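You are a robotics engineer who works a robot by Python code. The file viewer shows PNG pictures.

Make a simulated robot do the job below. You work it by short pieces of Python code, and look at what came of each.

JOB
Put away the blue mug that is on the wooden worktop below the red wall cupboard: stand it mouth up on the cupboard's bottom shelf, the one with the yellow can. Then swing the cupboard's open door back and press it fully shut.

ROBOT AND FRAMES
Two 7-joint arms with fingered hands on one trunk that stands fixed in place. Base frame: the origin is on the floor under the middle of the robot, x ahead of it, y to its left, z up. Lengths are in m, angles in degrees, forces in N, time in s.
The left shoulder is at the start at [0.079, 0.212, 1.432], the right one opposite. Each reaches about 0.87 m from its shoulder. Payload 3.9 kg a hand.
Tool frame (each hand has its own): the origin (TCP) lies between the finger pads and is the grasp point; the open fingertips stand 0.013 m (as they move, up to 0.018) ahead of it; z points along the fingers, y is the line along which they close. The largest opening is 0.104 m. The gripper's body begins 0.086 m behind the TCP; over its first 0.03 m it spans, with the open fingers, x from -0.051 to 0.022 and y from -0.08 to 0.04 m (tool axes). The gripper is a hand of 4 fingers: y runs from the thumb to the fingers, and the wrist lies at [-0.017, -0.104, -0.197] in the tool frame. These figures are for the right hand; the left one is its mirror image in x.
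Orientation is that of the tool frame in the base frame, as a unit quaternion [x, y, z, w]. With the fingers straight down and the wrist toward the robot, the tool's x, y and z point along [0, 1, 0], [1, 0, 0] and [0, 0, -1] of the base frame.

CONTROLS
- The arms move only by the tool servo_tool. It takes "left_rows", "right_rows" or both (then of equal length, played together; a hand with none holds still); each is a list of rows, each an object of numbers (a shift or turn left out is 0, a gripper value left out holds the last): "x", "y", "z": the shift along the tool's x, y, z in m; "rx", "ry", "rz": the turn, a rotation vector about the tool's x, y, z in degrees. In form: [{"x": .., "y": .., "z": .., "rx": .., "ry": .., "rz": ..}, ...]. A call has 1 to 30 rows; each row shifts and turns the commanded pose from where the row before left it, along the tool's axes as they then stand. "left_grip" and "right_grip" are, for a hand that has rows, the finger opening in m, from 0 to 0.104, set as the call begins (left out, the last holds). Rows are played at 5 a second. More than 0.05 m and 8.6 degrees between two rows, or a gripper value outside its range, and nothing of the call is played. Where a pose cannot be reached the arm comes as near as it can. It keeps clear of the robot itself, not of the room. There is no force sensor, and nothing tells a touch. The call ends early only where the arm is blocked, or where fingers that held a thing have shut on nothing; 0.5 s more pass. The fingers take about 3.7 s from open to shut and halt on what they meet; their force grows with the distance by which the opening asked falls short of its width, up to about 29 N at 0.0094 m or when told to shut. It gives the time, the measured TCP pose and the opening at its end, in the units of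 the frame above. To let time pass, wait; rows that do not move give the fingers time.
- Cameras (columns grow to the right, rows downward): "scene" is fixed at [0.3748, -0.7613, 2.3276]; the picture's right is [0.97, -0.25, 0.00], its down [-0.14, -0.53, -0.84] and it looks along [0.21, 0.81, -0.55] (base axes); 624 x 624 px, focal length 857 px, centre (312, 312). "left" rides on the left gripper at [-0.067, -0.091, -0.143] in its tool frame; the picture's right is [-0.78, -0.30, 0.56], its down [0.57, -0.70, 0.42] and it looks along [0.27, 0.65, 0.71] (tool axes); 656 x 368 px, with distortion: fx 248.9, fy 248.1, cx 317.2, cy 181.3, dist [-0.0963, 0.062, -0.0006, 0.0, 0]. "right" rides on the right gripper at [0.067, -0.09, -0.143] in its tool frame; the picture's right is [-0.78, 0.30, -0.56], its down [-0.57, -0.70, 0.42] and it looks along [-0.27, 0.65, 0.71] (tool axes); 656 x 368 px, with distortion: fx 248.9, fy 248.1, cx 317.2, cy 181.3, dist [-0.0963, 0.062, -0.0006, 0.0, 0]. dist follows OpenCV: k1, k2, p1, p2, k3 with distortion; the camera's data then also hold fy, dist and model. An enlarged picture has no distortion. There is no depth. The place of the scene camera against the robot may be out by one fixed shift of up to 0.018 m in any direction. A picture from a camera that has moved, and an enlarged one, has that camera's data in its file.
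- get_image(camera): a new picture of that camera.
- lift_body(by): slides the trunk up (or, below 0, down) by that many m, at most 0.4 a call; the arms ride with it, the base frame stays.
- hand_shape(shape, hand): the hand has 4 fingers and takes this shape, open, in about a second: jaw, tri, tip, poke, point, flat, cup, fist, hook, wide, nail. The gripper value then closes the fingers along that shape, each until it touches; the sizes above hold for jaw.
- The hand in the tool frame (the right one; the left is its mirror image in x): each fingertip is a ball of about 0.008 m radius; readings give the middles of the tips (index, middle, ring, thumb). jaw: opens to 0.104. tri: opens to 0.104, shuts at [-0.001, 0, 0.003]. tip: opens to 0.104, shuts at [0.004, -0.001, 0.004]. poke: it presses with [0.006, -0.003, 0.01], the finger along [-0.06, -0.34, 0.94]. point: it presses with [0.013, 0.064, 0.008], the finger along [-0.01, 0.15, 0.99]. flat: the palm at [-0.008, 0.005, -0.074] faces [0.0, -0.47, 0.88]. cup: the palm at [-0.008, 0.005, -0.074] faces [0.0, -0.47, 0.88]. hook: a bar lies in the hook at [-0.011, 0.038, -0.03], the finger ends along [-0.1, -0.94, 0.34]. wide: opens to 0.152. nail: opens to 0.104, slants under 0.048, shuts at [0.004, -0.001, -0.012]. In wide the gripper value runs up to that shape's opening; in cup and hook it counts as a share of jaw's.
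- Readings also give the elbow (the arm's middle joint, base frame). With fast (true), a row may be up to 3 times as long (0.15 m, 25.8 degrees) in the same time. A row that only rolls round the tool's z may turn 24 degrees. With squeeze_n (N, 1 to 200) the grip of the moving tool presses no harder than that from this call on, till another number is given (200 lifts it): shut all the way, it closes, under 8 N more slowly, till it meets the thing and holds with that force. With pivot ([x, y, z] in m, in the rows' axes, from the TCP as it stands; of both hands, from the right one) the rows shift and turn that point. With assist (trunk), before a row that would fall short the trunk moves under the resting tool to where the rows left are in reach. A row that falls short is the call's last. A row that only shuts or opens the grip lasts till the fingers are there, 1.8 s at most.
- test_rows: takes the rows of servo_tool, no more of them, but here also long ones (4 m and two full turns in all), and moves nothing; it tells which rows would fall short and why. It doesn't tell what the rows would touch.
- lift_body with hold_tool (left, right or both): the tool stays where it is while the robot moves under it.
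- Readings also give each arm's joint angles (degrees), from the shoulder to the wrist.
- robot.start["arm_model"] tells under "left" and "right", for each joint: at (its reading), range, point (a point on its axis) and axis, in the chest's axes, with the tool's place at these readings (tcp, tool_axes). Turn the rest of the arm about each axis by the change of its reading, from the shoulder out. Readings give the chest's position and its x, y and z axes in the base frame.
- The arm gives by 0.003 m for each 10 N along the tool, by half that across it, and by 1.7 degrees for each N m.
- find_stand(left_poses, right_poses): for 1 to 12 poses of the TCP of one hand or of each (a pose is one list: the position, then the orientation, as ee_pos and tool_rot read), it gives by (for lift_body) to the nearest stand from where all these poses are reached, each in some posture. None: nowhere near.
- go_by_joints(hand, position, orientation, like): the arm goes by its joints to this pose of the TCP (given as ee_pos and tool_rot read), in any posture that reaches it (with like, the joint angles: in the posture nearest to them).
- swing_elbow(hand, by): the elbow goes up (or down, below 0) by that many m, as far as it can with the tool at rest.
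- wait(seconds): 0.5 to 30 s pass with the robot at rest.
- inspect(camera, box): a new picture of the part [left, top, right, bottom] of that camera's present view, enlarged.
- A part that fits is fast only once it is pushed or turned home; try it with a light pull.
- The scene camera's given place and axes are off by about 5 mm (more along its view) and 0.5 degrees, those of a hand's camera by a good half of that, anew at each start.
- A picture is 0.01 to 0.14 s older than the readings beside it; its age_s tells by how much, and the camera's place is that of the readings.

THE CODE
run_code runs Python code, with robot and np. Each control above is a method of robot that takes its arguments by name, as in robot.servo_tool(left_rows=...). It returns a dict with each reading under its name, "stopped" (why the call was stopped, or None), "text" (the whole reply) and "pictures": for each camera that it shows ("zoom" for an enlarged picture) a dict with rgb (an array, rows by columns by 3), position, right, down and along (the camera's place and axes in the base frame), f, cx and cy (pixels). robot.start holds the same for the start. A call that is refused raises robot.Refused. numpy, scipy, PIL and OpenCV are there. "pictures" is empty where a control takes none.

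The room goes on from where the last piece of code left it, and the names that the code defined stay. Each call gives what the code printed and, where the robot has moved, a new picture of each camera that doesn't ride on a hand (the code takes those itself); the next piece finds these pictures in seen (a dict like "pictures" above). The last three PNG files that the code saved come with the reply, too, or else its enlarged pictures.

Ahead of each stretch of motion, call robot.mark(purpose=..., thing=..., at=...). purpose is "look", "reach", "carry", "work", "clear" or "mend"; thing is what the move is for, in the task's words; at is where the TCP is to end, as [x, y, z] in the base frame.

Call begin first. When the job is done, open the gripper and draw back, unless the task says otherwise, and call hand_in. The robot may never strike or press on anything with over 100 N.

Request:
begin()

```text
The code runs in /workdir/runs/start0.
clock: 0.0
left_ee_pos: [0.3605, 0.5165, 1.7395]
left_tool_rot: [0.707, 0.707, 0.0, 0.0]
left_gripper_width: 0.1038
left_shape: jaw
left_fingertips: [[-0.0129, 0.059, 0.0027], [0.0112, 0.0599, 0.0041], [0.0347, 0.0599, 0.0002], [-0.0003, -0.0603, 0.0017]]
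left_joint angles: [153.7, 42.5, 82.4, 49.4, 73.0, 115.2, 113.2]
left_elbow: [0.1873, 0.2885, 1.6914]
right_ee_pos: [0.4367, 0.032, 1.7039]
right_tool_rot: [0.707, 0.707, 0.001, 0.0]
right_gripper_width: 0.104
right_shape: jaw
right_fingertips: [[0.0122, 0.0587, 0.0018], [-0.0107, 0.0606, 0.0041], [-0.0353, 0.059, 0.0], [0.0001, -0.0603, 0.0009]]
right_joint angles: [148.5, 43.7, -76.6, 72.2, 110.7, -105.6, 64.4]
right_elbow: [0.2162, -0.2429, 1.6854]
trunk travel left (down, up): [-0.847, 0.093]
chest position: [-0.0002, 0.0005, 1.3946]
chest axes: [[1.0, 0.0004, -0.0001], [-0.0004, 1.0, -0.0001], [0.0001, 0.0001, 1.0]]
at 0 s; pictures: scene
```

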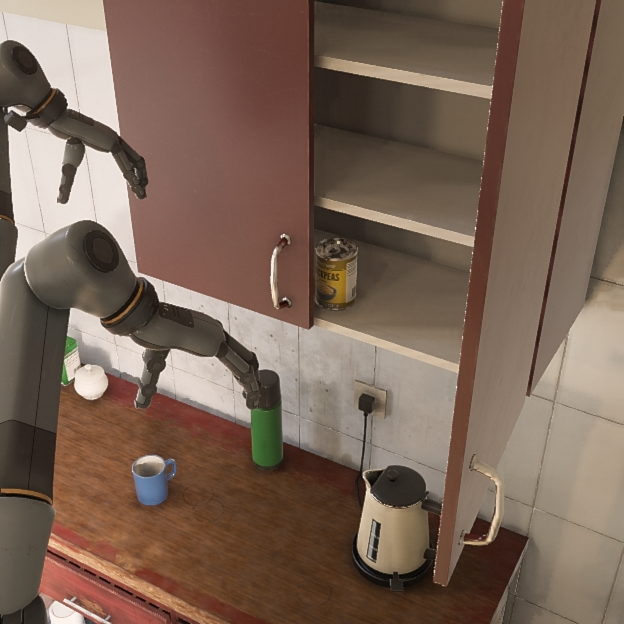

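```python
from PIL import Image
import json
print(robot.start.keys())
print(robot.start["arm_model"])
P={}
for c in ["scene","left","right"]:
    r=robot.get_image(camera=c)
    p=r["pictures"][c]; P[c]=p
    print(c,{k:(v if k!='rgb' else v.shape) for k,v in p.items()})
    im=Image.fromarray(p['rgb']); im=im.resize((im.width*2,im.height*2),Image.LANCZOS); im.save(f"{c}0.png")
```

```text
dict_keys(['stopped', 'text', 'clock', 'left_ee_pos', 'left_tool_rot', 'left_gripper_width', 'left_shape', 'left_fingertips', 'left_joint angles', 'left_elbow', 'right_ee_pos', 'right_tool_rot', 'right_gripper_width', 'right_shape', 'right_fingertips', 'right_joint angles', 'right_elbow', 'trunk travel left (down, up)', 'chest position', 'chest axes', 'pictures', 'arm_model'])
{'left': {'at': [153.68, 42.48, 82.44, 49.36, 73.0, 115.16, 113.24], 'range': [[-66.0, 170.0], [-23.0, 147.0], [-147.0, 147.0], [2.0, 144.0], [-164.0, 164.0], [-115.0, 115.0], [-172.0, 172.0]], 'point': [[0.0698, 0.1534, 0.0001], [0.0789, 0.2113, 0.0373], [0.1137, 0.226, 0.1154], [0.1857, 0.2884, 0.2965], [0.2038, 0.3645, 0.3782], [0.2557, 0.5329, 0.5408], [0.2888, 0.5329, 0.4968]], 'axis': [[0.0, -0.9553, -0.2956], [-0.8964, -0.1311, 0.4234], [-0.4007, -0.1685, -0.9006], [-0.8637, -0.2585, 0.4327], [-0.029, -0.8316, -0.5547], [-0.7337, 0.3945, -0.5532], [-0.6021, -0.0003, 0.7984]], 'slides': [False, False, False, False, False, False, False], 'tcp': [0.3602, 0.5162, 0.3442], 'tool_axes': [[-0.0003, 1.0, 0.0002], [1.0, 0.0003, 0.0003], [0.0003, 0.0002, -1.0]]}, 'right': {'at': [148.48, 43.71, -76.58, 72.18, 110.71, -105.57, 64.44], 'range': [[-66.0, 170.0], [-23.0, 147.0], [-147.0, 147.0], [2.0, 144.0], [-164.0, 164.0], [-115.0, 115.0], [-172.0, 172.0]], 'point': [[0.0698, -0.1537, 0.0001], [0.0805, -0.212, 0.0364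], [0.1211, -0.2295, 0.1111], [0.2167, -0.2411, 0.2916], [0.2483, -0.161, 0.3649], [0.3323, 0.0136, 0.5062], [0.3654, 0.0137, 0.4622]], 'axis': [[0.0, -0.9554, 0.2954], [0.8525, -0.1544, -0.4994], [0.4677, -0.2012, 0.8607], [-0.8834, -0.0743, 0.4627], [0.1709, 0.8683, 0.4657], [0.7205, -0.4326, 0.542], [0.6015, 0.0009, -0.7989]], 'slides': [False, False, False, False, False, False, False], 'tcp': [0.4366, 0.0306, 0.3096], 'tool_axes': [[0.0004, 1.0, 0.0014], [1.0, -0.0004, -0.0004], [-0.0004, 0.0014, -1.0]]}}
scene {'position': array([ 0.3748, -0.7613,  2.3276]), 'right': array([ 0.969 , -0.2471,  0.    ]), 'down': array([-0.1358, -0.5324, -0.8356]), 'along': array([ 0.2065,  0.8096, -0.5494]), 'f': 857.2, 'cx': 312.0, 'cy': 312.0, 'age_s': 0.131, 'rgb': (624, 624, 3)}
left {'position': array([0.27  , 0.4501, 1.8831]), 'right': array([-0.2967, -0.7753, -0.5576]), 'down': array([-0.7009,  0.5734, -0.4242]), 'along': array([ 0.6486,  0.265 , -0.7136]), 'f': 248.9, 'cx': 317.2, 'cy': 181.3, 'fy': 248.1, 'dist': array([-0.0963,  0.062 , -0.0006,  0.    ,  0.    ]), 'model': 'radial', 'age_s': 0.128, 'rgb': (368, 656, 3)}
right {'position': array([0.3472, 0.0973, 1.8466]), 'right': array([ 0.2986, -0.7747,  0.5573]), 'down': array([-0.701 , -0.5744, -0.4228]), 'along': array([ 0.6477, -0.2644, -0.7146]), 'f': 248.9, 'cx': 317.2, 'cy': 181.3, 'fy': 248.1, 'dist': array([-0.0963,  0.062 , -0.0006,  0.    ,  0.    ]), 'model': 'radial', 'age_s': 0.129, 'rgb': (368, 656, 3)}
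at 0 s; pictures: scene0.png, left0.png, right0.png
```

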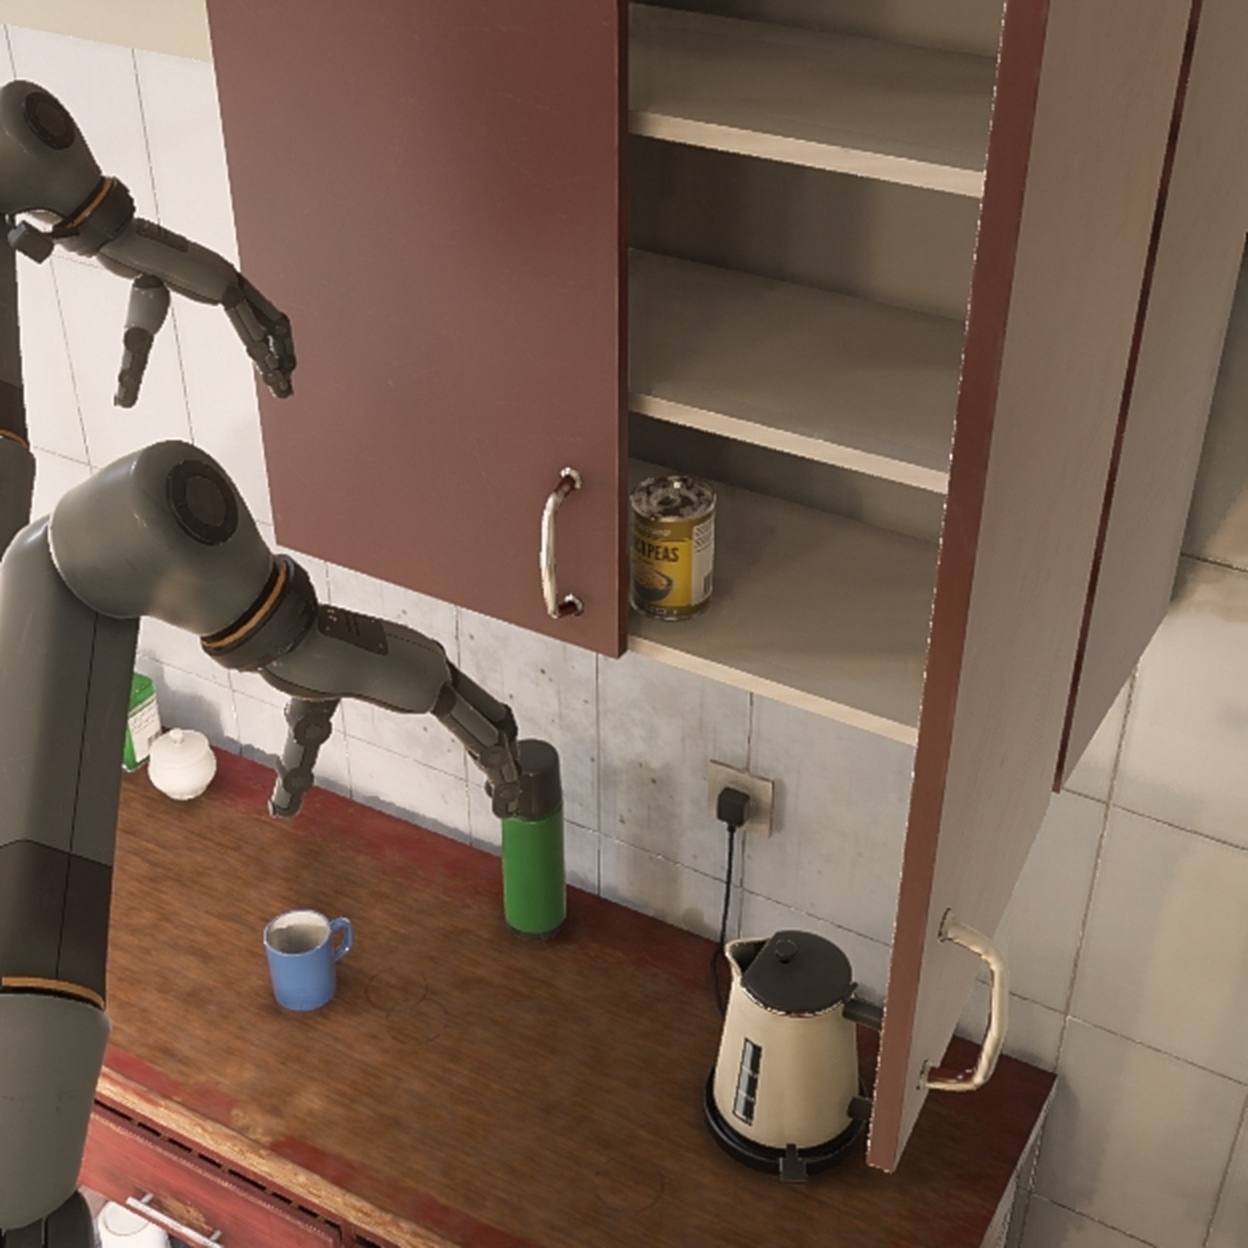

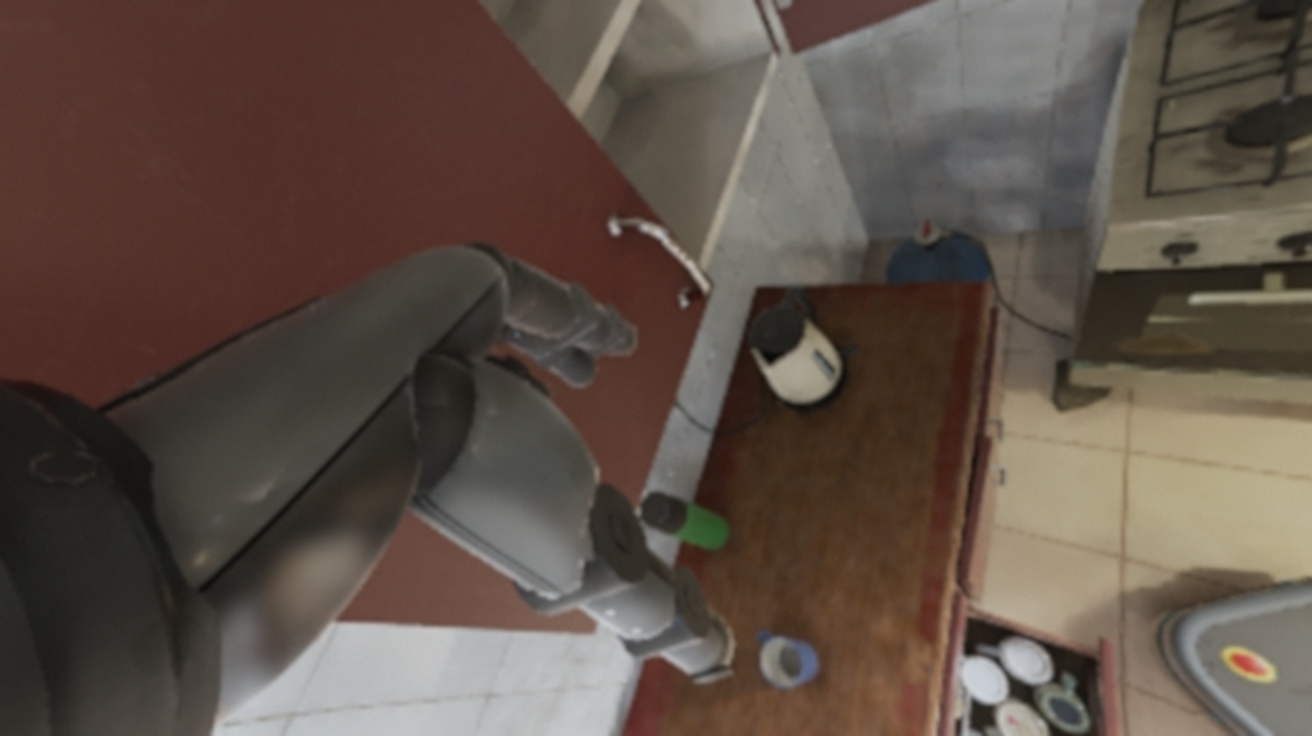

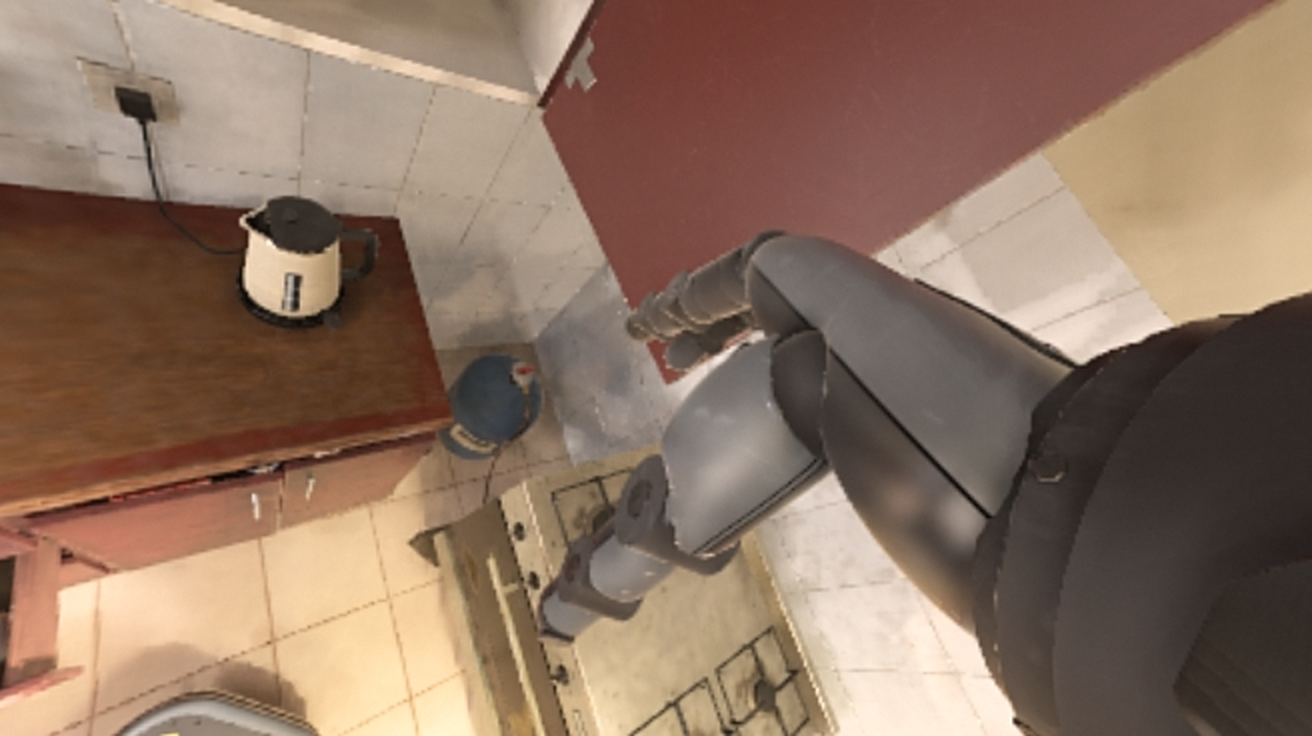

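```python
import cv2
from scipy.spatial.transform import Rotation as Rot
np.set_printoptions(precision=4,suppress=True)
def ray(p,u,v):
    fx=p['f']; fy=p.get('fy',fx)
    if p.get('dist') is not None and np.any(p['dist']):
        K=np.array([[fx,0,p['cx']],[0,fy,p['cy']],[0,0,1]])
        xy=cv2.undistortPointsIter(np.array([[[u,v]]],float),K,np.array(p['dist'],float),None,None,(3,100,1e-9))[0,0]
    else: xy=((u-p['cx'])/fx,(v-p['cy'])/fy)
    d=xy[0]*np.array(p['right'])+xy[1]*np.array(p['down'])+np.array(p['along'])
    return np.array(p['position'],float),d/np.linalg.norm(d)
def proj(p,X):
    X=np.atleast_2d(X)-p['position']
    c=np.stack([X@p['right'],X@p['down'],X@p['along']],1)
    x=c[:,0]/c[:,2];y=c[:,1]/c[:,2]
    if p.get('dist') is not None and np.any(p['dist']):
        k1,k2,p1,p2,k3=p['dist'];r2=x*x+y*y;k=1+k1*r2+k2*r2*r2+k3*r2**3
        x,y=x*k+2*p1*x*y+p2*(r2+2*x*x),y*k+p1*(r2+2*y*y)+2*p2*x*y
    return np.stack([x*p['f']+p['cx'],y*p.get('fy',p['f'])+p['cy']],1)
def tri(*rays):
    A=np.zeros((3,3));b=np.zeros(3)
    for o,d in rays:
        M=np.eye(3)-np.outer(d,d);A+=M;b+=M@o
    X=np.linalg.solve(A,b)
    return X,[round(float(np.linalg.norm(np.cross(X-o,d))),4) for o,d in rays]
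def onz(r,z):
    o,d=r;return o+d*(z-o[2])/d[2]
Z={}
def zoom(name,cam,box):
    r=robot.inspect(camera=cam,box=box);p=r['pictures']['zoom'];Z[name]=p
    Image.fromarray(p['rgb']).save(name+'.png');print(name,{k:(v if k!='rgb' else v.shape) for k,v in p.items()});return p
zoom('smug','scene',[110,435,200,525])
zoom('lmug','left',[360,298,430,364])
zoom('sshelf','scene',[290,180,510,400])
S,L,R=P['scene'],P['left'],P['right']
print('kettle knob',tri(ray(S,392.5,474),ray(R,145,106)))
print('plug',tri(ray(S,366,402),ray(R,67,51)))
print('worktop corner',tri(ray(S,528,537),ray(R,199,109),ray(L,378,144)))
print('door hinge bottom',tri(ray(S,529,396),ray(R,271,58),ray(L,397,27)))
print('door free bottom',tri(ray(S,434,582),ray(R,334,192)))
print('left door corner',tri(ray(S,309,328),ray(L,355,146)))
print('left door corner2',tri(ray(S,139,272),ray(L,297,316)))
print('mug',tri(ray(S,149,466),ray(L,391,331)))
```

```text
smug {'position': array([ 0.3748, -0.7613,  2.3276]), 'right': array([ 0.969 , -0.2471,  0.    ]), 'down': array([-0.1358, -0.5324, -0.8356]), 'along': array([ 0.2065,  0.8096, -0.5494]), 'f': 5943.3, 'cx': 1400.5, 'cy': -852.8, 'age_s': 0.131, 'rgb': (624, 624, 3)}
lmug {'position': array([0.27  , 0.4501, 1.8831]), 'right': array([-0.2967, -0.7753, -0.5576]), 'down': array([-0.7009,  0.5734, -0.4242]), 'along': array([ 0.6486,  0.265 , -0.7136]), 'f': 1307.0, 'cx': -94.7, 'cy': -628.5, 'age_s': 0.128, 'rgb': (373, 656, 3)}
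sshelf {'position': array([ 0.3748, -0.7613,  2.3276]), 'right': array([ 0.969 , -0.2471,  0.    ]), 'down': array([-0.1358, -0.5324, -0.8356]), 'along': array([ 0.2065,  0.8096, -0.5494]), 'f': 2431.4, 'cx': 62.4, 'cy': 374.4, 'age_s': 0.131, 'rgb': (624, 624, 3)}
kettle knob (array([0.8661, 0.4721, 1.0602]), [0.0046, 0.0046])
plug (array([0.8861, 0.7259, 1.0464]), [0.0023, 0.0023])
worktop corner (array([1.1919, 0.4335, 0.8203]), [0.0035, 0.0043, 0.0008])
door hinge bottom (array([0.9771, 0.2047, 1.4465]), [0.008, 0.0087, 0.0093])
door free bottom (array([ 0.7071, -0.0995,  1.4467]), [0.0054, 0.0054])
left door corner (array([0.6878, 0.4887, 1.4451]), [0.0003, 0.0003])
left door corner2 (array([0.4052, 0.7614, 1.4491]), [0.0007, 0.0007])
mug (array([0.3708, 0.7741, 0.9162]), [0.0003, 0.0003])
at 0 s; pictures: smug.png, lmug.png, sshelf.png
```

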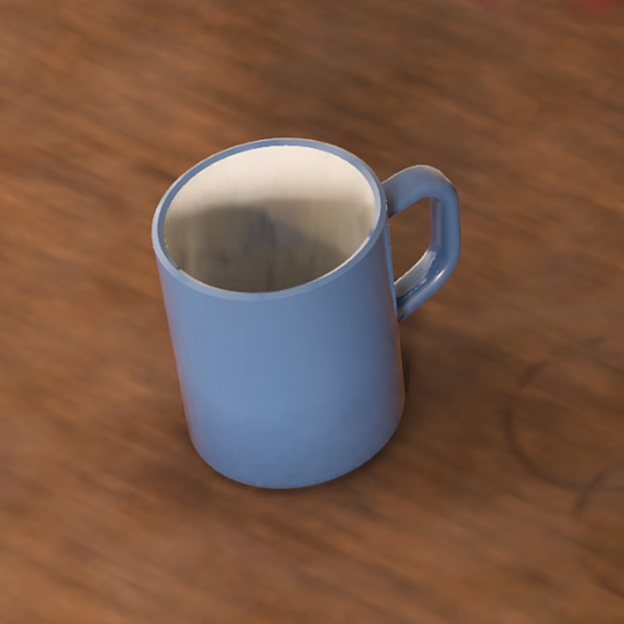

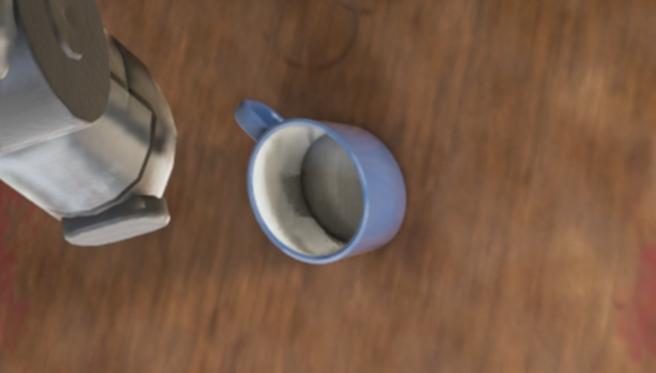

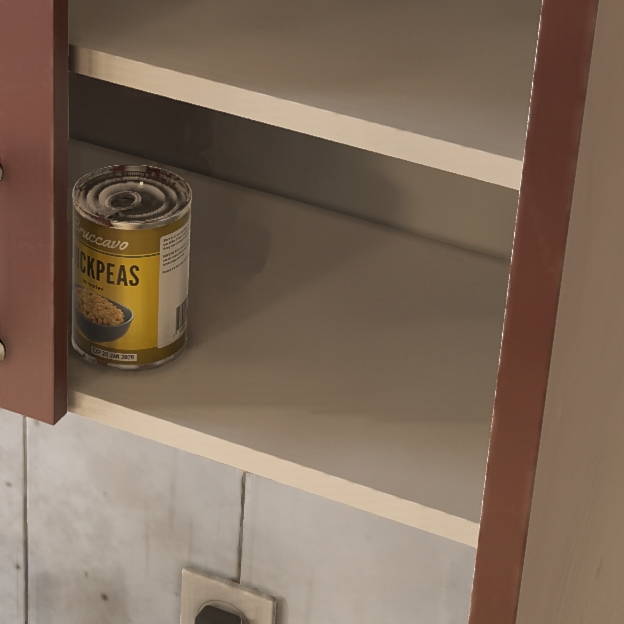

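```python
zoom('lcup','left',[260,0,480,170])
zoom('rcup','right',[150,0,370,124])
zoom('sdoor','scene',[400,380,620,600])
```

```text
lcup {'position': array([0.27  , 0.4501, 1.8831]), 'right': array([-0.2967, -0.7753, -0.5576]), 'down': array([-0.7009,  0.5734, -0.4242]), 'along': array([ 0.6486,  0.265 , -0.7136]), 'f': 524.2, 'cx': 212.7, 'cy': 396.9, 'age_s': 0.128, 'rgb': (373, 656, 3)}
rcup {'position': array([0.3472, 0.0973, 1.8466]), 'right': array([ 0.2986, -0.7747,  0.5573]), 'down': array([-0.701 , -0.5744, -0.4228]), 'along': array([ 0.6477, -0.2644, -0.7146]), 'f': 711.1, 'cx': 497.7, 'cy': 538.4, 'age_s': 0.129, 'rgb': (373, 656, 3)}
sdoor {'position': array([ 0.3748, -0.7613,  2.3276]), 'right': array([ 0.969 , -0.2471,  0.    ]), 'down': array([-0.1358, -0.5324, -0.8356]), 'along': array([ 0.2065,  0.8096, -0.5494]), 'f': 2431.4, 'cx': -249.6, 'cy': -192.9, 'age_s': 0.131, 'rgb': (624, 624, 3)}
at 0 s; pictures: lcup.png, rcup.png, sdoor.png
```

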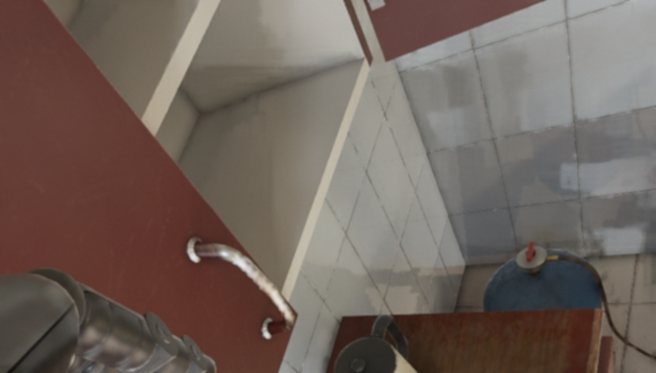

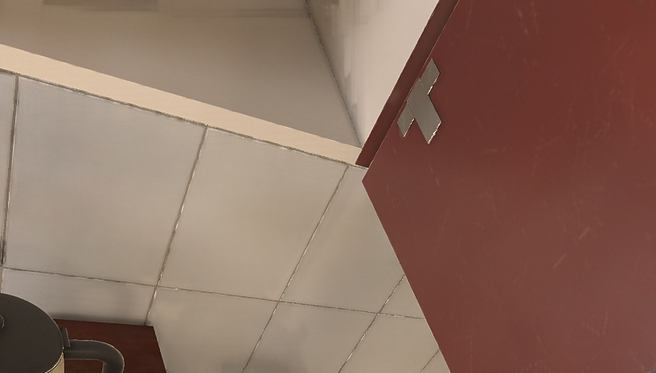

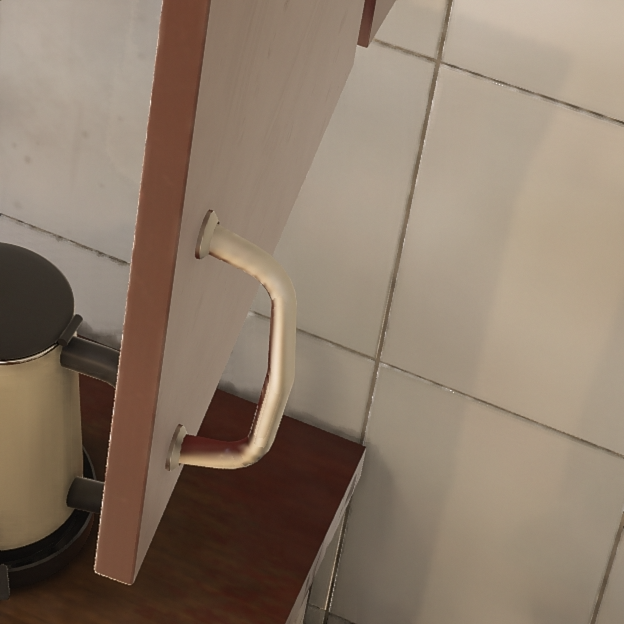

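```python
lc,rc,sd,ss,sm,lm=[Z[k] for k in ['lcup','rcup','sdoor','sshelf','smug','lmug']]
print('shelf top right front corner',tri(ray(lc,364,59),ray(rc,361,148)))
print('door inner hinge bottom',tri(ray(lc,386,62),ray(rc,362,181)))
print('side panel outer bottom',tri(ray(lc,372,63),ray(rc,367,168),ray(sd,368,46)))
zb=1.446
A=onz(ray(ss,53,424),zb);B=onz(ray(S,139,272),zb);print('left door front bottom corners',A,B, onz(ray(ss,67,413),zb))
u=(A-B);u[2]=0;print(np.linalg.norm(u));u/=np.linalg.norm(u);n=np.array([-u[1],u[0],0]);print(u,n,np.degrees(np.arctan2(n[1],n[0])))
O=A.copy();O[2]=0
def K(X):X=np.array(X)-O;return np.array([X@u,X@n,X[2]])
def W(a,b,z):return O+a*u+b*n+np.array([0,0,z])
for nm,r in dict(shelfbotL=ray(ss,70,411),shelfbotR=ray(ss,476,547),side1=ray(sd,357,44),side2=ray(sd,368,46),freeIn=ray(sd,95,571),freeOut=ray(sd,132,584),dhinge=ray(sd,354,62),rshelfb=ray(rc,0,69),rshelfb2=ray(rc,354,164),rdoor=ray(rc,362,181),rdoor2=ray(rc,448,372),rfree=ray(R,334,192),lsh=ray(lc,369,66),lsh2=ray(lc,289,300),ld=ray(lc,386,62),ld2=ray(lc,544,0),ldc=ray(lc,297,314)).items():
    print(nm,K(onz(r,zb)),onz(r,zb))
def onn(r,b):
    o,d=r;t=(b-(o-O)@n)/(d@n);return o+t*d
for nm,r in dict(top1=ray(ss,70,391),top2=ray(ss,478,524),s2bL=ray(ss,72,71),s2bR=ray(ss,520,190),s2tL=ray(ss,72,46),l2b=ray(lc,155,134),l2t=ray(lc,142,119),l2bb=ray(lc,220,0)).items(): print(nm,K(onn(r,0.025)))
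print('can base front',K(onz(ray(ss,128,370),1.465)),'L',K(onz(ray(ss,72,341),1.465)),'R',K(onz(ray(ss,187,338),1.465)))
print('back',K(onz(ray(ss,300,203),1.465)),K(onz(ray(lc,200,113),1.465)))
print('mug rim',tri(ray(sm,270,219),ray(lm,308,191)))
print('handle',tri(ray(sm,428,172),ray(lm,245,107)))
for zz in [.82]:
  print('worktop front',K(onz(ray(S,50,548),zz)),K(onz(ray(S,200,620),zz)),K(onz(ray(L,495,142),zz)),K(onz(ray(L,472,360),zz)),K(onz(ray(S,528,537),zz)))
print('robot',K([0,0,0]),K([.079,.212,0]),K([.079,-.212,0]),'mug',K([.371,.774,0]))
print('bottle',tri(ray(S,266,379),ray(L,328,255)))
```

```text
shelf top right front corner (array([0.9675, 0.2245, 1.4707]), [0.0007, 0.0007])
door inner hinge bottom (array([0.9486, 0.2071, 1.4577]), [0.0007, 0.0007])
side panel outer bottom (array([0.989 , 0.2123, 1.4452]), [0.0023, 0.0041, 0.0022])
left door front bottom corners [0.686  0.4833 1.446 ] [0.4046 0.7661 1.446 ] [0.6978 0.4932 1.446 ]
0.39896397137362816
[ 0.7054 -0.7089  0.    ] [0.7089 0.7054 0.    ] 44.85857235973844
shelfbotL [0.0018 0.0183 1.446 ] [0.7003 0.495  1.446 ]
shelfbotR [0.283  0.0183 1.446 ] [0.8986 0.2956 1.446 ]
side1 [0.402  0.0186 1.446 ] [0.9828 0.2115 1.446 ]
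side2 [0.408  0.0201 1.446 ] [0.9881 0.2083 1.446 ]
freeIn [ 0.4259 -0.4016  1.446 ] [ 0.7018 -0.1019  1.446 ]
freeOut [ 0.443  -0.3997  1.446 ] [ 0.7152 -0.1126  1.446 ]
dhinge [0.4059 0.002  1.446 ] [0.9738 0.197  1.446 ]
rshelfb [0.1172 0.0225 1.446 ] [0.7846 0.4161 1.446 ]
rshelfb2 [0.3902 0.0277 1.446 ] [0.9809 0.2262 1.446 ]
rdoor [0.3922 0.0076 1.446 ] [0.9681 0.2106 1.446 ]
rdoor2 [ 0.4089 -0.2021  1.446 ] [0.8312 0.0509 1.446 ]
rfree [ 0.4333 -0.3908  1.446 ] [ 0.7146 -0.0995  1.446 ]
lsh [0.4012 0.0239 1.446 ] [0.986  0.2158 1.446 ]
lsh2 [0.0265 0.0194 1.446 ] [0.7185 0.4783 1.446 ]
ld [ 0.3978 -0.0009  1.446 ] [0.966  0.2007 1.446 ]
ld2 [ 0.4148 -0.1786  1.446 ] [0.852  0.0633 1.446 ]
ldc [0.0073 0.002  1.446 ] [0.6926 0.4796 1.446 ]
top1 [-0.0022  0.025   1.4563]
top2 [0.2803 0.025  1.4577]
s2bL [-0.0013  0.025   1.685 ]
s2bR [0.2819 0.025  1.6849]
s2tL [-0.0013  0.025   1.7014]
l2b [0.0326 0.025  1.6887]
l2t [0.0319 0.025  1.7051]
l2bb [0.1952 0.025  1.6885]
can base front [0.0242 0.0541 1.465 ] L [-0.0248  0.0656  1.465 ] R [0.0386 0.1077 1.465 ]
back [0.0223 0.3098 1.465 ] [0.3961 0.3173 1.465 ]
mug rim (array([0.3696, 0.775 , 0.9134]), [0.0005, 0.0005])
handle (array([0.4264, 0.7937, 0.9059]), [0.0013, 0.0013])
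worktop front [-0.5232 -0.2651  0.82  ] [-0.1167 -0.2451  0.82  ] [ 0.4031 -0.2162  0.82  ] [-0.4109 -0.2502  0.82  ] [0.3922 0.3189 0.82  ]
robot [-0.1413 -0.8272  0.    ] [-0.2359 -0.6217  0.    ] [ 0.0647 -0.9208  0.    ] mug [-0.4283 -0.0183  0.    ]
bottle (array([0.6664, 0.825 , 1.0789]), [0.0008, 0.0008])
at 0 s; pictures: none, as the robot has not moved
```

```python
from scipy.optimize import least_squares
# mug fit
rs=[(153,236),(160,203),(190,167),(235,145),(283,138),(330,145),(368,168),(386,205),(375,243),(345,272),(300,293),(250,300),(200,291),(165,266)]
rl=[(248,178),(256,145),(275,125),(298,118),(330,128),(355,155),(368,195),(362,235),(343,258),(318,264),(285,253),(260,222)]
def res(x):
    o=[]
    for p,pts in((sm,rs),(lm,rl)):
        for q in pts:o.append(np.linalg.norm(onz(ray(p,*q),x[2])[:2]-x[:2])-x[3])
    return o
f=least_squares(res,[.37,.775,.913,.04]);print(f.x,np.abs(f.fun).max());M=f.x
bs=[(196,452),(225,476),(280,489),(330,481),(375,456),(400,422)]
f2=least_squares(lambda x:[np.linalg.norm(onz(ray(sm,*q),x[0])[:2]-M[:2])-x[1] for q in bs],[.82,.04]);print(f2.x,f2.fun)
AM=robot.start['arm_model']
def FK(side,q,cz=1.3946):
    m=AM[side];Rr=np.eye(3);t=np.zeros(3);pts=[]
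    for i in range(7):
        p=np.array(m['point'][i]);a=np.array(m['axis'][i]);a=a/np.linalg.norm(a)
        pts.append(Rr@p+t)
        Ri=Rot.from_rotvec(a*np.radians(q[i]-m['at'][i])).as_matrix()
        t=Rr@(p-Ri@p)+t;Rr=Rr@Ri
    c=np.array([0,0,cz])
    return Rr@np.array(m['tcp'])+t+c,Rr@np.array(m['tool_axes']).T,np.array(pts)+c
def IK(side,pos,Rm,cz,q0,w=1e-4):
    lo,hi=np.array(AM[side]['range']).T
    def r(q):
        p,Rr,_=FK(side,q,cz)
        return np.r_[p-pos,0.2*Rot.from_matrix(Rr@Rm.T).as_rotvec(),w*np.radians(q-q0)]
    s=least_squares(r,np.clip(q0,lo+1,hi-1),bounds=(lo,hi));return s.x,np.linalg.norm(s.fun[:6])
def side_rot(az,pitch,hand='left'):
    a,p=np.radians([az,pitch]);z=np.array([np.cos(a)*np.cos(p),np.sin(a)*np.cos(p),-np.sin(p)])
    y=np.array([-np.sin(a),np.cos(a),0])*(1 if hand=='left' else -1)
    return np.stack([np.cross(y,z),y,z],1)
def pose(p,Rm):return list(map(float,p))+list(map(float,Rot.from_matrix(Rm).as_quat()))
for a_,b_ in[(.16,.08),(.17,.09),(.18,.10)]:
  for az in(5,15,25):
    for pt in(15,25):
        Rm=side_rot(az,pt);p=W(a_,b_,1.525)
        q,e=IK('left',p,Rm,1.47,np.array([80,10,0,30,0,0,0.]))
        print(a_,b_,az,pt,q.round(),round(e,4),robot.find_stand(left_poses=[pose(p,Rm)])['text'][:80])
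```

```text
[0.37   0.7747 0.9145 0.0394] 0.0007719295970388118
[0.8235 0.0373] [ 0.0001 -0.0003 -0.      0.0001  0.0001 -0.0001]
0.16 0.08 5 15 [118.  12. 137.  55.   6.  13. -49.] 0.0 by: None
0.16 0.08 5 25 [ 75.  19.  12.  38. -40. -60. 120.] 0.0 by: None
0.16 0.08 15 15 [107.   3. 110.  51.  36.  28. -52.] 0.0 by: None
0.16 0.08 15 25 [105.   7. 103.  45.  50.  40. -68.] 0.0 by: None
0.16 0.08 25 15 [ 96.   9.  79.  32.  55.  52. -42.] 0.0 by: None
0.16 0.08 25 25 [ 94.  19.  51.  21.  89.  65. -52.] 0.0052 by: None
0.17 0.09 5 15 [115.  13. 133.  49.  13.  15. -52.] 0.0 by: None
0.17 0.09 5 25 [ 79.  22.   4.  29. -36. -57. 125.] 0.0 by: None
0.17 0.09 15 15 [102.   6. 101.  43.  45.  33. -53.] 0.0 by: None
0.17 0.09 15 25 [101.  13.  93.  31.  57.  47. -63.] 0.0 by: None
0.17 0.09 25 15 [ 91.  18.  44.  21.  89.  60. -40.] 0.0064 by: None
0.17 0.09 25 25 [ 94.  19.  52.  21.  89.  62. -52.] 0.0155 by: None
0.18 0.1 5 15 [110.  14. 127.  42.  23.  19. -56.] 0.0 by: None
0.18 0.1 5 25 [ 86.  25. -12.  13. -24. -52. 133.] 0.0 by: None
0.18 0.1 15 15 [ 97.  13.  88.  28.  53.  41. -48.] 0.0 by: None
0.18 0.1 15 25 [ 94.  20.  59.  21.  89.  53. -60.] 0.007 by: None
0.18 0.1 25 15 [ 90.  18.  45.  21.  89.  57. -40.] 0.0171 by: None
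0.18 0.1 25 25 [ 93.  19.  52.  21.  89.  60. -52.] 0.026 by: None
at 0 s; pictures: scene
```

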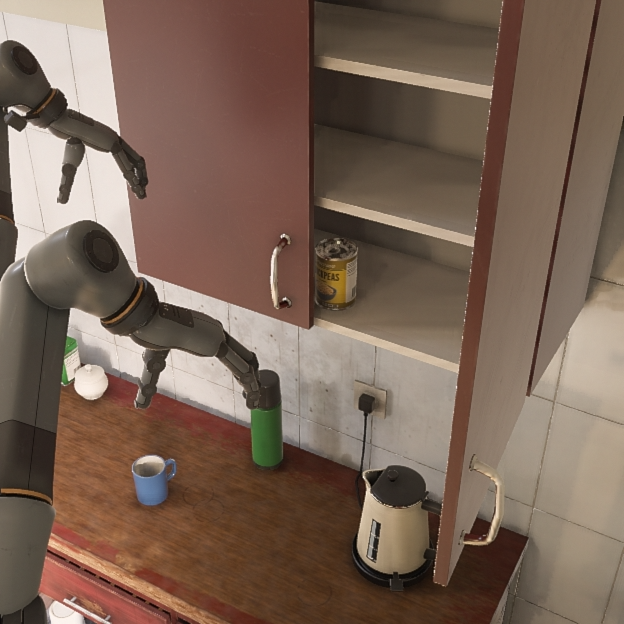

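```python
print(robot.find_stand(left_poses=[pose(W(.16,.08,1.525),side_rot(15,15))]))
for a_,b_ in[(.16,-.1),(.16,0.0),(.16,.04),(.16,.06),(.16,.08),(.2,.08)]:
  print(a_,b_,[(az,pt,robot.find_stand(left_poses=[pose(W(a_,b_,1.525),side_rot(az,pt))]).get('by')) for az in(-15,-5,5,15) for pt in(5,20)])
print([(az,pt,robot.find_stand(left_poses=[pose([.37,.775,.885],side_rot(az,pt))]).get('by')) for az in(10,25,40,55) for pt in(5,20)])
```

```text
{'stopped': None, 'text': 'by: None', 'by': None, 'pictures': {}}
0.16 -0.1 [(-15, 5, 0.0), (-15, 20, 0.0), (-5, 5, 0.0), (-5, 20, 0.0), (5, 5, 0.0), (5, 20, 0.0), (15, 5, 0.0), (15, 20, 0.0)]
0.16 0.0 [(-15, 5, 0.0), (-15, 20, 0.0), (-5, 5, 0.0), (-5, 20, 0.0), (5, 5, 0.0), (5, 20, 0.0), (15, 5, 0.0), (15, 20, 0.0)]
0.16 0.04 [(-15, 5, 0.0), (-15, 20, 0.0), (-5, 5, 0.0), (-5, 20, 0.0), (5, 5, 0.0), (5, 20, 0.0), (15, 5, 0.0), (15, 20, 0.0)]
0.16 0.06 [(-15, 5, 0.0), (-15, 20, 0.0), (-5, 5, 0.0), (-5, 20, 0.0), (5, 5, 0.0), (5, 20, 0.0), (15, 5, 0.0), (15, 20, None)]
0.16 0.08 [(-15, 5, 0.0), (-15, 20, 0.0), (-5, 5, 0.0), (-5, 20, 0.0), (5, 5, 0.0), (5, 20, None), (15, 5, None), (15, 20, None)]
0.2 0.08 [(-15, 5, 0.0), (-15, 20, None), (-5, 5, None), (-5, 20, None), (5, 5, None), (5, 20, None), (15, 5, None), (15, 20, None)]
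[(10, 5, -0.3), (10, 20, -0.3), (25, 5, -0.3), (25, 20, -0.2), (40, 5, -0.3), (40, 20, -0.2), (55, 5, -0.3), (55, 20, -0.3)]
at 0 s; pictures: scene
```

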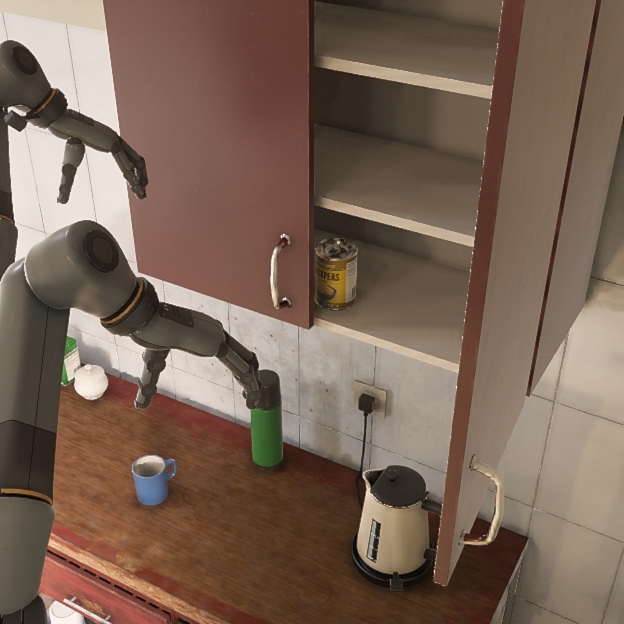

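```python
from scipy.spatial.transform import Slerp
from scipy.interpolate import PchipInterpolator, CubicSpline
ST=dict(robot.start)
def upd(r):
    for k,v in r.items():
        if k not in('pictures',):ST[k]=v
    return r
def cur(side):return np.array(ST[side+'_ee_pos'],float),Rot.from_quat(ST[side+'_tool_rot']).as_matrix()
def rows_of(p0,R0,poses):
    rows=[]
    for p,Rm in poses:
        d=R0.T@(np.array(p)-p0);rv=np.degrees(Rot.from_matrix(R0.T@Rm).as_rotvec())
        rows.append(dict(zip(['x','y','z','rx','ry','rz'],map(float,np.r_[d,rv]))));p0,R0=np.array(p),Rm
    return rows
rng=np.random.default_rng(0)
def sols(side,p,Rm,cz,N=40):
    lo,hi=np.array(AM[side]['range']).T;out=[]
    for i in range(N):
        q,e=IK(side,p,Rm,cz,rng.uniform(lo,hi))
        if e<1e-3:out.append((q,FK(side,q,cz)[2][3]))
    out.sort(key=lambda t:t[1][2]);return out
for nm,p,Rm,cz in[('pick',[.37,.775,.885],side_rot(35,18),1.17),('place',W(.16,.085,1.525),side_rot(12,18),1.42)]:
    print(nm)
    for q,e in sols('left',np.array(p),Rm,cz,24):print(q.round(),e.round(2))
p0,R0=cur('left')
r=robot.test_rows(left_rows=rows_of(p0,R0,[([.30,.68,1.2],side_rot(35,18)),([.37,.775,1.115],side_rot(35,18)),(W(-.2,-.18,1.3),side_rot(25,18)),(W(.14,-.12,1.55),side_rot(12,18)),(W(.16,.085,1.545),side_rot(12,18)),(W(.16,.085,1.525),side_rot(12,18))]))
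print(r)
```

```text
pick
[ -8.  14.  58.  98. 164.  34. -71.] [0.04 0.32 0.9 ]
[ 19.   1.  71.  89. -37. -22. 100.] [0.18 0.25 0.9 ]
[  25.   -0.   94.   92. -164.   21. -142.] [0.2  0.24 0.91]
[  25.   -0.   94.   92. -163.   21. -143.] [0.2  0.24 0.91]
[-14.  23.  33.  86. -43. -39. 155.] [0.02 0.35 0.91]
[  38.    0.  107.   90. -148.   21. -172.] [0.25 0.24 0.94]
[  38.    0.  107.   90. -148.   21. -172.] [0.25 0.24 0.94]
[  38.    0.  107.   90. -148.   21. -172.] [0.25 0.24 0.94]
[ 38.  -0.  90.  92. -16. -21.  58.] [0.26 0.23 0.94]
[-23.  34.  40.  97. 161.  45. -39.] [-0.02  0.39  0.95]
[ 49.   3. 102.  95.  -2. -24.  32.] [0.3  0.24 0.98]
[  52.    5.  121.   88. -138.   24.  161.] [0.3  0.24 0.98]
[ -34.   92.  -22.   91.  -10.  -61. -137.] [0.03 0.51 1.17]
[ 169.  120.  126.   85.  -10.  -60. -126.] [0.07 0.5  1.2 ]
[  23.  105.  -93.   95.   -5.  -62. -121.] [0.09 0.51 1.22]
[  57.  104. -129.   94.   -5.  -62. -117.] [0.11 0.51 1.23]
place
[ 79.  20.  28.  48. 128.  61. -70.] [0.38 0.25 1.42]
[ 81.  31. -28.  32. -15. -65. 142.] [0.37 0.28 1.43]
[ 82.  22.   5.  26. -46. -59. 136.] [0.38 0.24 1.43]
[ 81.  34. -36.  34.  -8. -66. 144.] [0.37 0.29 1.44]
[ 89.   7.  65.  52.  97.  47. -79.] [0.38 0.19 1.44]
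[ 85.  16.  31.  24. -71. -54. 134.] [0.38 0.23 1.44]
[ 82.  37. -45.  36.   0. -67. 147.] [0.37 0.3  1.44]
[ 82.  38. -13.  40. 163.  68. -55.] [0.36 0.31 1.45]
[ 91.  47. -81.  43.  28. -67. 159.] [0.36 0.33 1.49]
[  93.   46.  -56.   32. -164.   65.  -42.] [0.35 0.32 1.51]
[112.  10. 142.  40. 164. -32. 154.] [0.37 0.17 1.52]
[ 102.   49. -108.   47.   45.  -63.  168.] [0.35 0.33 1.53]
[113.  11. 146.  42. 158. -31. 157.] [0.36 0.17 1.53]
[113.  11. 147.  42. 156. -31. 158.] [0.36 0.17 1.53]
[ 104.   45.  -93.   27. -135.   59.  -36.] [0.35 0.3  1.54]
[ 106.   48. -118.   48.   52.  -60.  170.] [0.34 0.32 1.54]
[ 108.   44. -109.   25. -121.   56.  -34.] [0.35 0.29 1.55]
[118.  21. 146.  33. -12.  35. -43.] [0.35 0.22 1.57]
{'stopped': None, 'text': 'left hand would fall short: row 1, 2, 3, 4, 5, 6 (row 1: joint 5 at its end (1 is at the shoulder); short by 0.149 m and 36.0 degrees; another posture of the arm reaches the last pose; with assist the robot looks for a place from which the rows are in reach)\nleft fingertips at the last pose, as now bent (base frame): [[0.853, 0.489, 1.535], [0.847, 0.489, 1.513], [0.836, 0.486, 1.491], [0.873, 0.371, 1.524]]', 'left hand would fall short': 'row 1, 2, 3, 4, 5, 6 (row 1: joint 5 at its end (1 is at the shoulder); short by 0.149 m and 36.0 degrees; another posture of the arm reaches the last pose; with assist the robot looks for a place from which the rows are in reach)', 'left fingertips at the last pose, as now bent (base frame)': [[0.853, 0.489, 1.535], [0.847, 0.489, 1.513], [0.836, 0.486, 1.491], [0.873, 0.371, 1.524]], 'pictures': {}}
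at 0 s; pictures: scene
```

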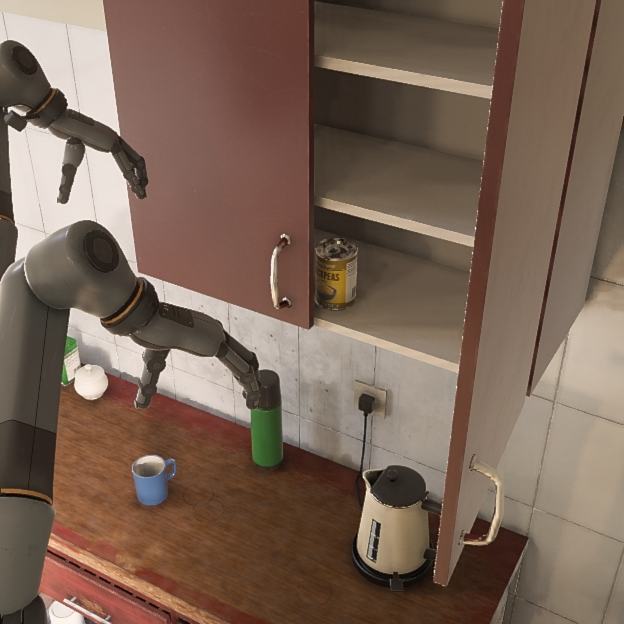

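```python
q0=np.array(ST['left_joint angles'])
for cz in(1.2,1.25):
  for az in(35,45,55,65):
    for qq in([10,20,50,70,140,45,-70],):
        q,e=IK('left',np.array([.37,.775,.888]),side_rot(az,12),cz,np.array(qq,float),w=1e-3);print(cz,az,q.round(),round(e,4),FK('left',q,cz)[2][3])
Rg=side_rot(50,12);pg=np.array([.37,.775,.888])-0.11*Rg[:,2]+[0,0,.02]
q1,e=IK('left',pg,Rg,1.2,np.array([10,20,50,70,140,45,-70.]),w=1e-3);print(q1)
for t in np.linspace(0,1,11):
    p,Rm,pts=FK('left',q0+(q1-q0)*t,1.2);print(round(t,1),p.round(2),K(p).round(2),Rm[:,2].round(2),Rm[:,1].round(2),np.degrees(Rot.from_matrix(Rm@R0.T).as_rotvec()).round())
for az in(35,45,55,65):
    Rg=side_rot(az,12);g=np.array([.37,.775,.888+.2]);pg=g-0.11*Rg[:,2]+[0,0,.02]
    print(az,robot.test_rows(left_rows=rows_of(p0,R0,[(pg,Rg),(g,Rg)]))['text'].split('\n')[0])
```

```text
1.2 35 [ -7.  12.  57.  93. 153.  25. -58.] 0.0 [0.0467 0.3074 0.9228]
1.2 45 [  2.   7.  60.  95. 134.  31. -50.] 0.0 [0.0941 0.282  0.9164]
1.2 55 [  5.   9.  55.  93. 119.  45. -36.] 0.0 [0.1118 0.2894 0.92  ]
1.2 65 [  8.  13.  49.  87. 112.  59. -28.] 0.0 [0.131  0.3064 0.928 ]
1.25 35 [ -3.   9.  61.  86. 145.  16. -54.] 0.0 [0.0687 0.2951 0.9685]
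1.25 45 [  3.   6.  60.  87. 122.  27. -38.] 0.0 [0.1019 0.2807 0.9668]
1.25 55 [  3.  11.  51.  84. 113.  45. -24.] 0.0 [0.1067 0.3004 0.9722]
1.25 65 [  7.  15.  46.  78. 109.  59. -17.] 0.0 [0.1297 0.3168 0.9812]
[ -8.4066  -9.7144  57.0876 121.8317 135.5901  40.1282 -53.748 ]
0.0 [0.36 0.52 1.54] [-0.25 -0.21  1.54] [ 0. -0. -1.] [1. 0. 0.] [-0. -0.  0.]
0.1 [0.42 0.56 1.48] [-0.24 -0.13  1.48] [-0.12  0.26 -0.96] [ 0.99 -0.08 -0.15] [15.  8. -6.]
0.2 [0.47 0.6  1.41] [-0.24 -0.07  1.41] [-0.23  0.51 -0.83] [ 0.93 -0.14 -0.35] [ 29.  18. -13.]
0.3 [0.49 0.64 1.33] [-0.25 -0.02  1.33] [-0.3   0.73 -0.61] [ 0.79 -0.17 -0.59] [ 43.  30. -24.]
0.4 [0.5  0.68 1.26] [-0.27  0.01  1.26] [-0.29  0.89 -0.36] [ 0.57 -0.14 -0.81] [ 54.  45. -37.]
0.5 [0.5  0.71 1.19] [-0.3   0.03  1.19] [-0.19  0.98 -0.12] [ 0.26 -0.07 -0.96] [ 63.  60. -53.]
0.6 [0.48 0.73 1.13] [-0.32  0.03  1.13] [-0.    1.    0.06] [-0.09  0.06 -0.99] [ 69.  76. -71.]
0.7 [0.45 0.74 1.07] [-0.35  0.01  1.07] [0.22 0.97 0.13] [-0.41  0.21 -0.89] [ 71.  91. -91.]
0.8 [0.41 0.73 1.01] [-0.37 -0.02  1.01] [0.42 0.9  0.1 ] [-0.66  0.38 -0.65] [  69.  106. -113.]
0.9 [0.36 0.72 0.97] [-0.39 -0.07  0.97] [ 0.57  0.82 -0.03] [-0.78  0.53 -0.34] [ -54. -105.  121.]
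1.0 [0.3  0.69 0.93] [-0.42 -0.13  0.93] [ 0.63  0.75 -0.21] [-0.77  0.64 -0.  ] [-33. -92. 113.]
35 left hand would fall short: row 1, 2 (row 1: joint 1, 5 at its end (1 is at the shoulder); short by 0.122 m and 27.0 degrees; another posture of the arm reaches the last pose; with assist the robot looks for a place from which the rows are in reach)
45 left hand would fall short: row 1, 2 (row 1: joint 1, 5 at its end (1 is at the shoulder); short by 0.216 m and 50.0 degrees; another posture of the arm reaches the last pose; with assist the robot looks for a place from which the rows are in reach)
55 left hand would fall short: row 1, 2 (row 1: joint 4, 5 at its end (1 is at the shoulder); short by 0.264 m and 63.0 degrees; another posture of the arm reaches the last pose; with assist the robot looks for a place from which the rows are in reach)
65 left hand would fall short: row 1, 2 (row 1: joint 1, 4, 5 at its end (1 is at the shoulder); short by 0.304 m and 78.0 degrees; another posture of the arm reaches the last pose; with assist the robot looks for a place from which the rows are in reach)
at 0 s; pictures: scene
```

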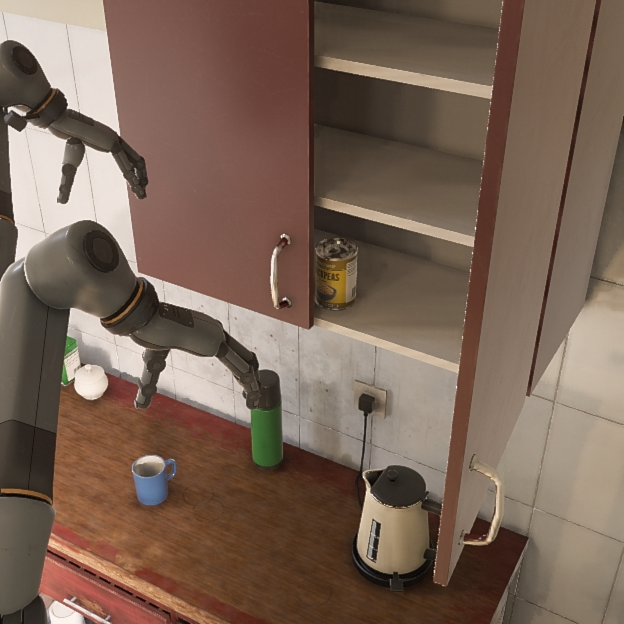

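```python
def optpath(side,qa,qb,cz,pen,N=10):
    lo,hi=np.array(AM[side]['range']).T
    def r(x):
        Q=np.vstack([qa,x.reshape(-1,7),qb]);F=[FK(side,q,cz) for q in Q]
        Pp=np.array([f[0] for f in F]);rv=np.array([Rot.from_matrix(F[i+1][1]@F[i][1].T).as_rotvec() for i in range(len(F)-1)])
        return np.r_[np.radians(np.diff(Q,axis=0)).ravel(),4*np.diff(Pp,axis=0).ravel(),8*np.diff(Pp,2,axis=0).ravel(),rv.ravel(),np.concatenate([pen(f) for f in F[1:-1]])]
    x0=np.array([qa+(qb-qa)*t for t in np.linspace(0,1,N+1)[1:-1]]).ravel()
    s=least_squares(r,np.clip(x0,np.tile(lo+2,N-1),np.tile(hi-2,N-1)),bounds=(np.tile(lo+1,N-1),np.tile(hi-1,N-1)),max_nfev=15)
    return np.vstack([qa,s.x.reshape(-1,7),qb])
def resample(keys,dmax=0.035,amax=7,n=None,ease=True):
    Pp=np.array([k[0] for k in keys],float);Rs=Rot.from_matrix([k[1] for k in keys])
    d=np.maximum(np.linalg.norm(np.diff(Pp,axis=0),axis=1)/dmax,np.degrees((Rs[1:]*Rs[:-1].inv()).magnitude())/amax)+1e-6
    s=np.r_[0,np.cumsum(d)]
    if n is None:n=int(np.ceil(s[-1]))+(2 if ease else 0)
    w=np.ones(n)
    if ease and n>=4:w[[0,-1]]=.35;w[[1,-2]]=.7
    t=np.minimum(np.cumsum(w)/w.sum()*s[-1],s[-1])
    return list(zip(PchipInterpolator(s,Pp)(t),Slerp(s,Rs)(t).as_matrix()))
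DZ=0.13;cz=1.3946-DZ
Rg=side_rot(48,12);zh=np.array([np.cos(np.radians(48)),np.sin(np.radians(48)),0])
g=np.array([.37,.775,.886])+0.008*zh;pg=g-0.105*zh+[0,0,.035]
q1,e=IK('left',pg,Rg,cz,np.array([0,20,45,80,130,45,-40.]),w=1e-3);print(q1,FK('left',q1,cz)[2][3])
Q=optpath('left',q0,q1,cz,lambda f:[20*max(0,K(f[0])[1]+0.125)])
for q in Q:
    p,Rm,pts=FK('left',q,cz);print(q.round(),p.round(2),K(p).round(2),K(pts[5]).round(2),pts[3].round(2))
keys=[(p0-[0,0,DZ],R0)]+[FK('left',q,cz)[:2] for q in Q[1:-1]]+[(pg,Rg)]
path=resample(keys,0.04,7.5);print(len(path))
print(robot.test_rows(left_rows=rows_of(*keys[0],path+[(g,Rg)]))['text'])
```

```text
[-17.7189   1.1919  44.2574 109.0195 126.489   42.9086 -29.944 ] [-0.0025  0.2473  0.9835]
[154.  42.  82.  49.  73. 115. 113.] [0.36 0.52 1.61] [-0.25 -0.21  1.61] [-0.34 -0.27  1.81] [0.19 0.29 1.56]
[140.  37.  78.  61.  70. 114.  93.] [0.37 0.55 1.53] [-0.27 -0.18  1.53] [-0.3  -0.22  1.75] [0.25 0.27 1.53]
[123.  32.  74.  71.  71. 113.  74.] [0.37 0.58 1.46] [-0.29 -0.16  1.46] [-0.26 -0.18  1.68] [0.31 0.26 1.47]
[105.  26.  71.  81.  73. 110.  56.] [0.37 0.6  1.38] [-0.3  -0.14  1.38] [-0.22 -0.14  1.59] [0.36 0.26 1.39]
[ 86.  19.  68.  90.  77. 106.  41.] [0.37 0.62 1.31] [-0.32 -0.13  1.31] [-0.19 -0.12  1.49] [0.38 0.26 1.29]
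[ 67.  12.  65.  98.  82. 100.  27.] [0.35 0.64 1.24] [-0.35 -0.12  1.24] [-0.17 -0.12  1.37] [0.36 0.25 1.18]
[ 49.   5.  61. 106.  88.  93.  15.] [0.34 0.66 1.17] [-0.37 -0.12  1.17] [-0.16 -0.14  1.26] [0.31 0.24 1.09]
[ 30.  -1.  56. 111.  96.  84.   4.] [0.33 0.67 1.1 ] [-0.39 -0.12  1.1 ] [-0.18 -0.18  1.16] [0.24 0.23 1.02]
[ 12.  -5.  52. 114. 105.  72.  -7.] [0.31 0.68 1.04] [-0.4  -0.12  1.04] [-0.2  -0.22  1.07] [0.15 0.22 0.98]
[ -4.  -5.  47. 114. 115.  59. -18.] [0.31 0.69 0.98] [-0.41 -0.12  0.98] [-0.25 -0.27  1.  ] [0.07 0.22 0.97]
[-18.   1.  44. 109. 126.  43. -30.] [0.31 0.7  0.92] [-0.42 -0.12  0.92] [-0.31 -0.3   0.95] [-0.    0.25  0.98]
32
Traceback (most recent call last):
  File "code9", line 29, in <module>
    print(robot.test_rows(left_rows=rows_of(*keys[0],path+[(g,Rg)]))['text'])
          ~~~~~~~~~~~~~~~^^^^^^^^^^^^^^^^^^^^^^^^^^^^^^^^^^^^^^^^^^^
Refused: the rows must be a list of 1 to 30 entries
at 0 s; pictures: none, as the robot has not moved
```

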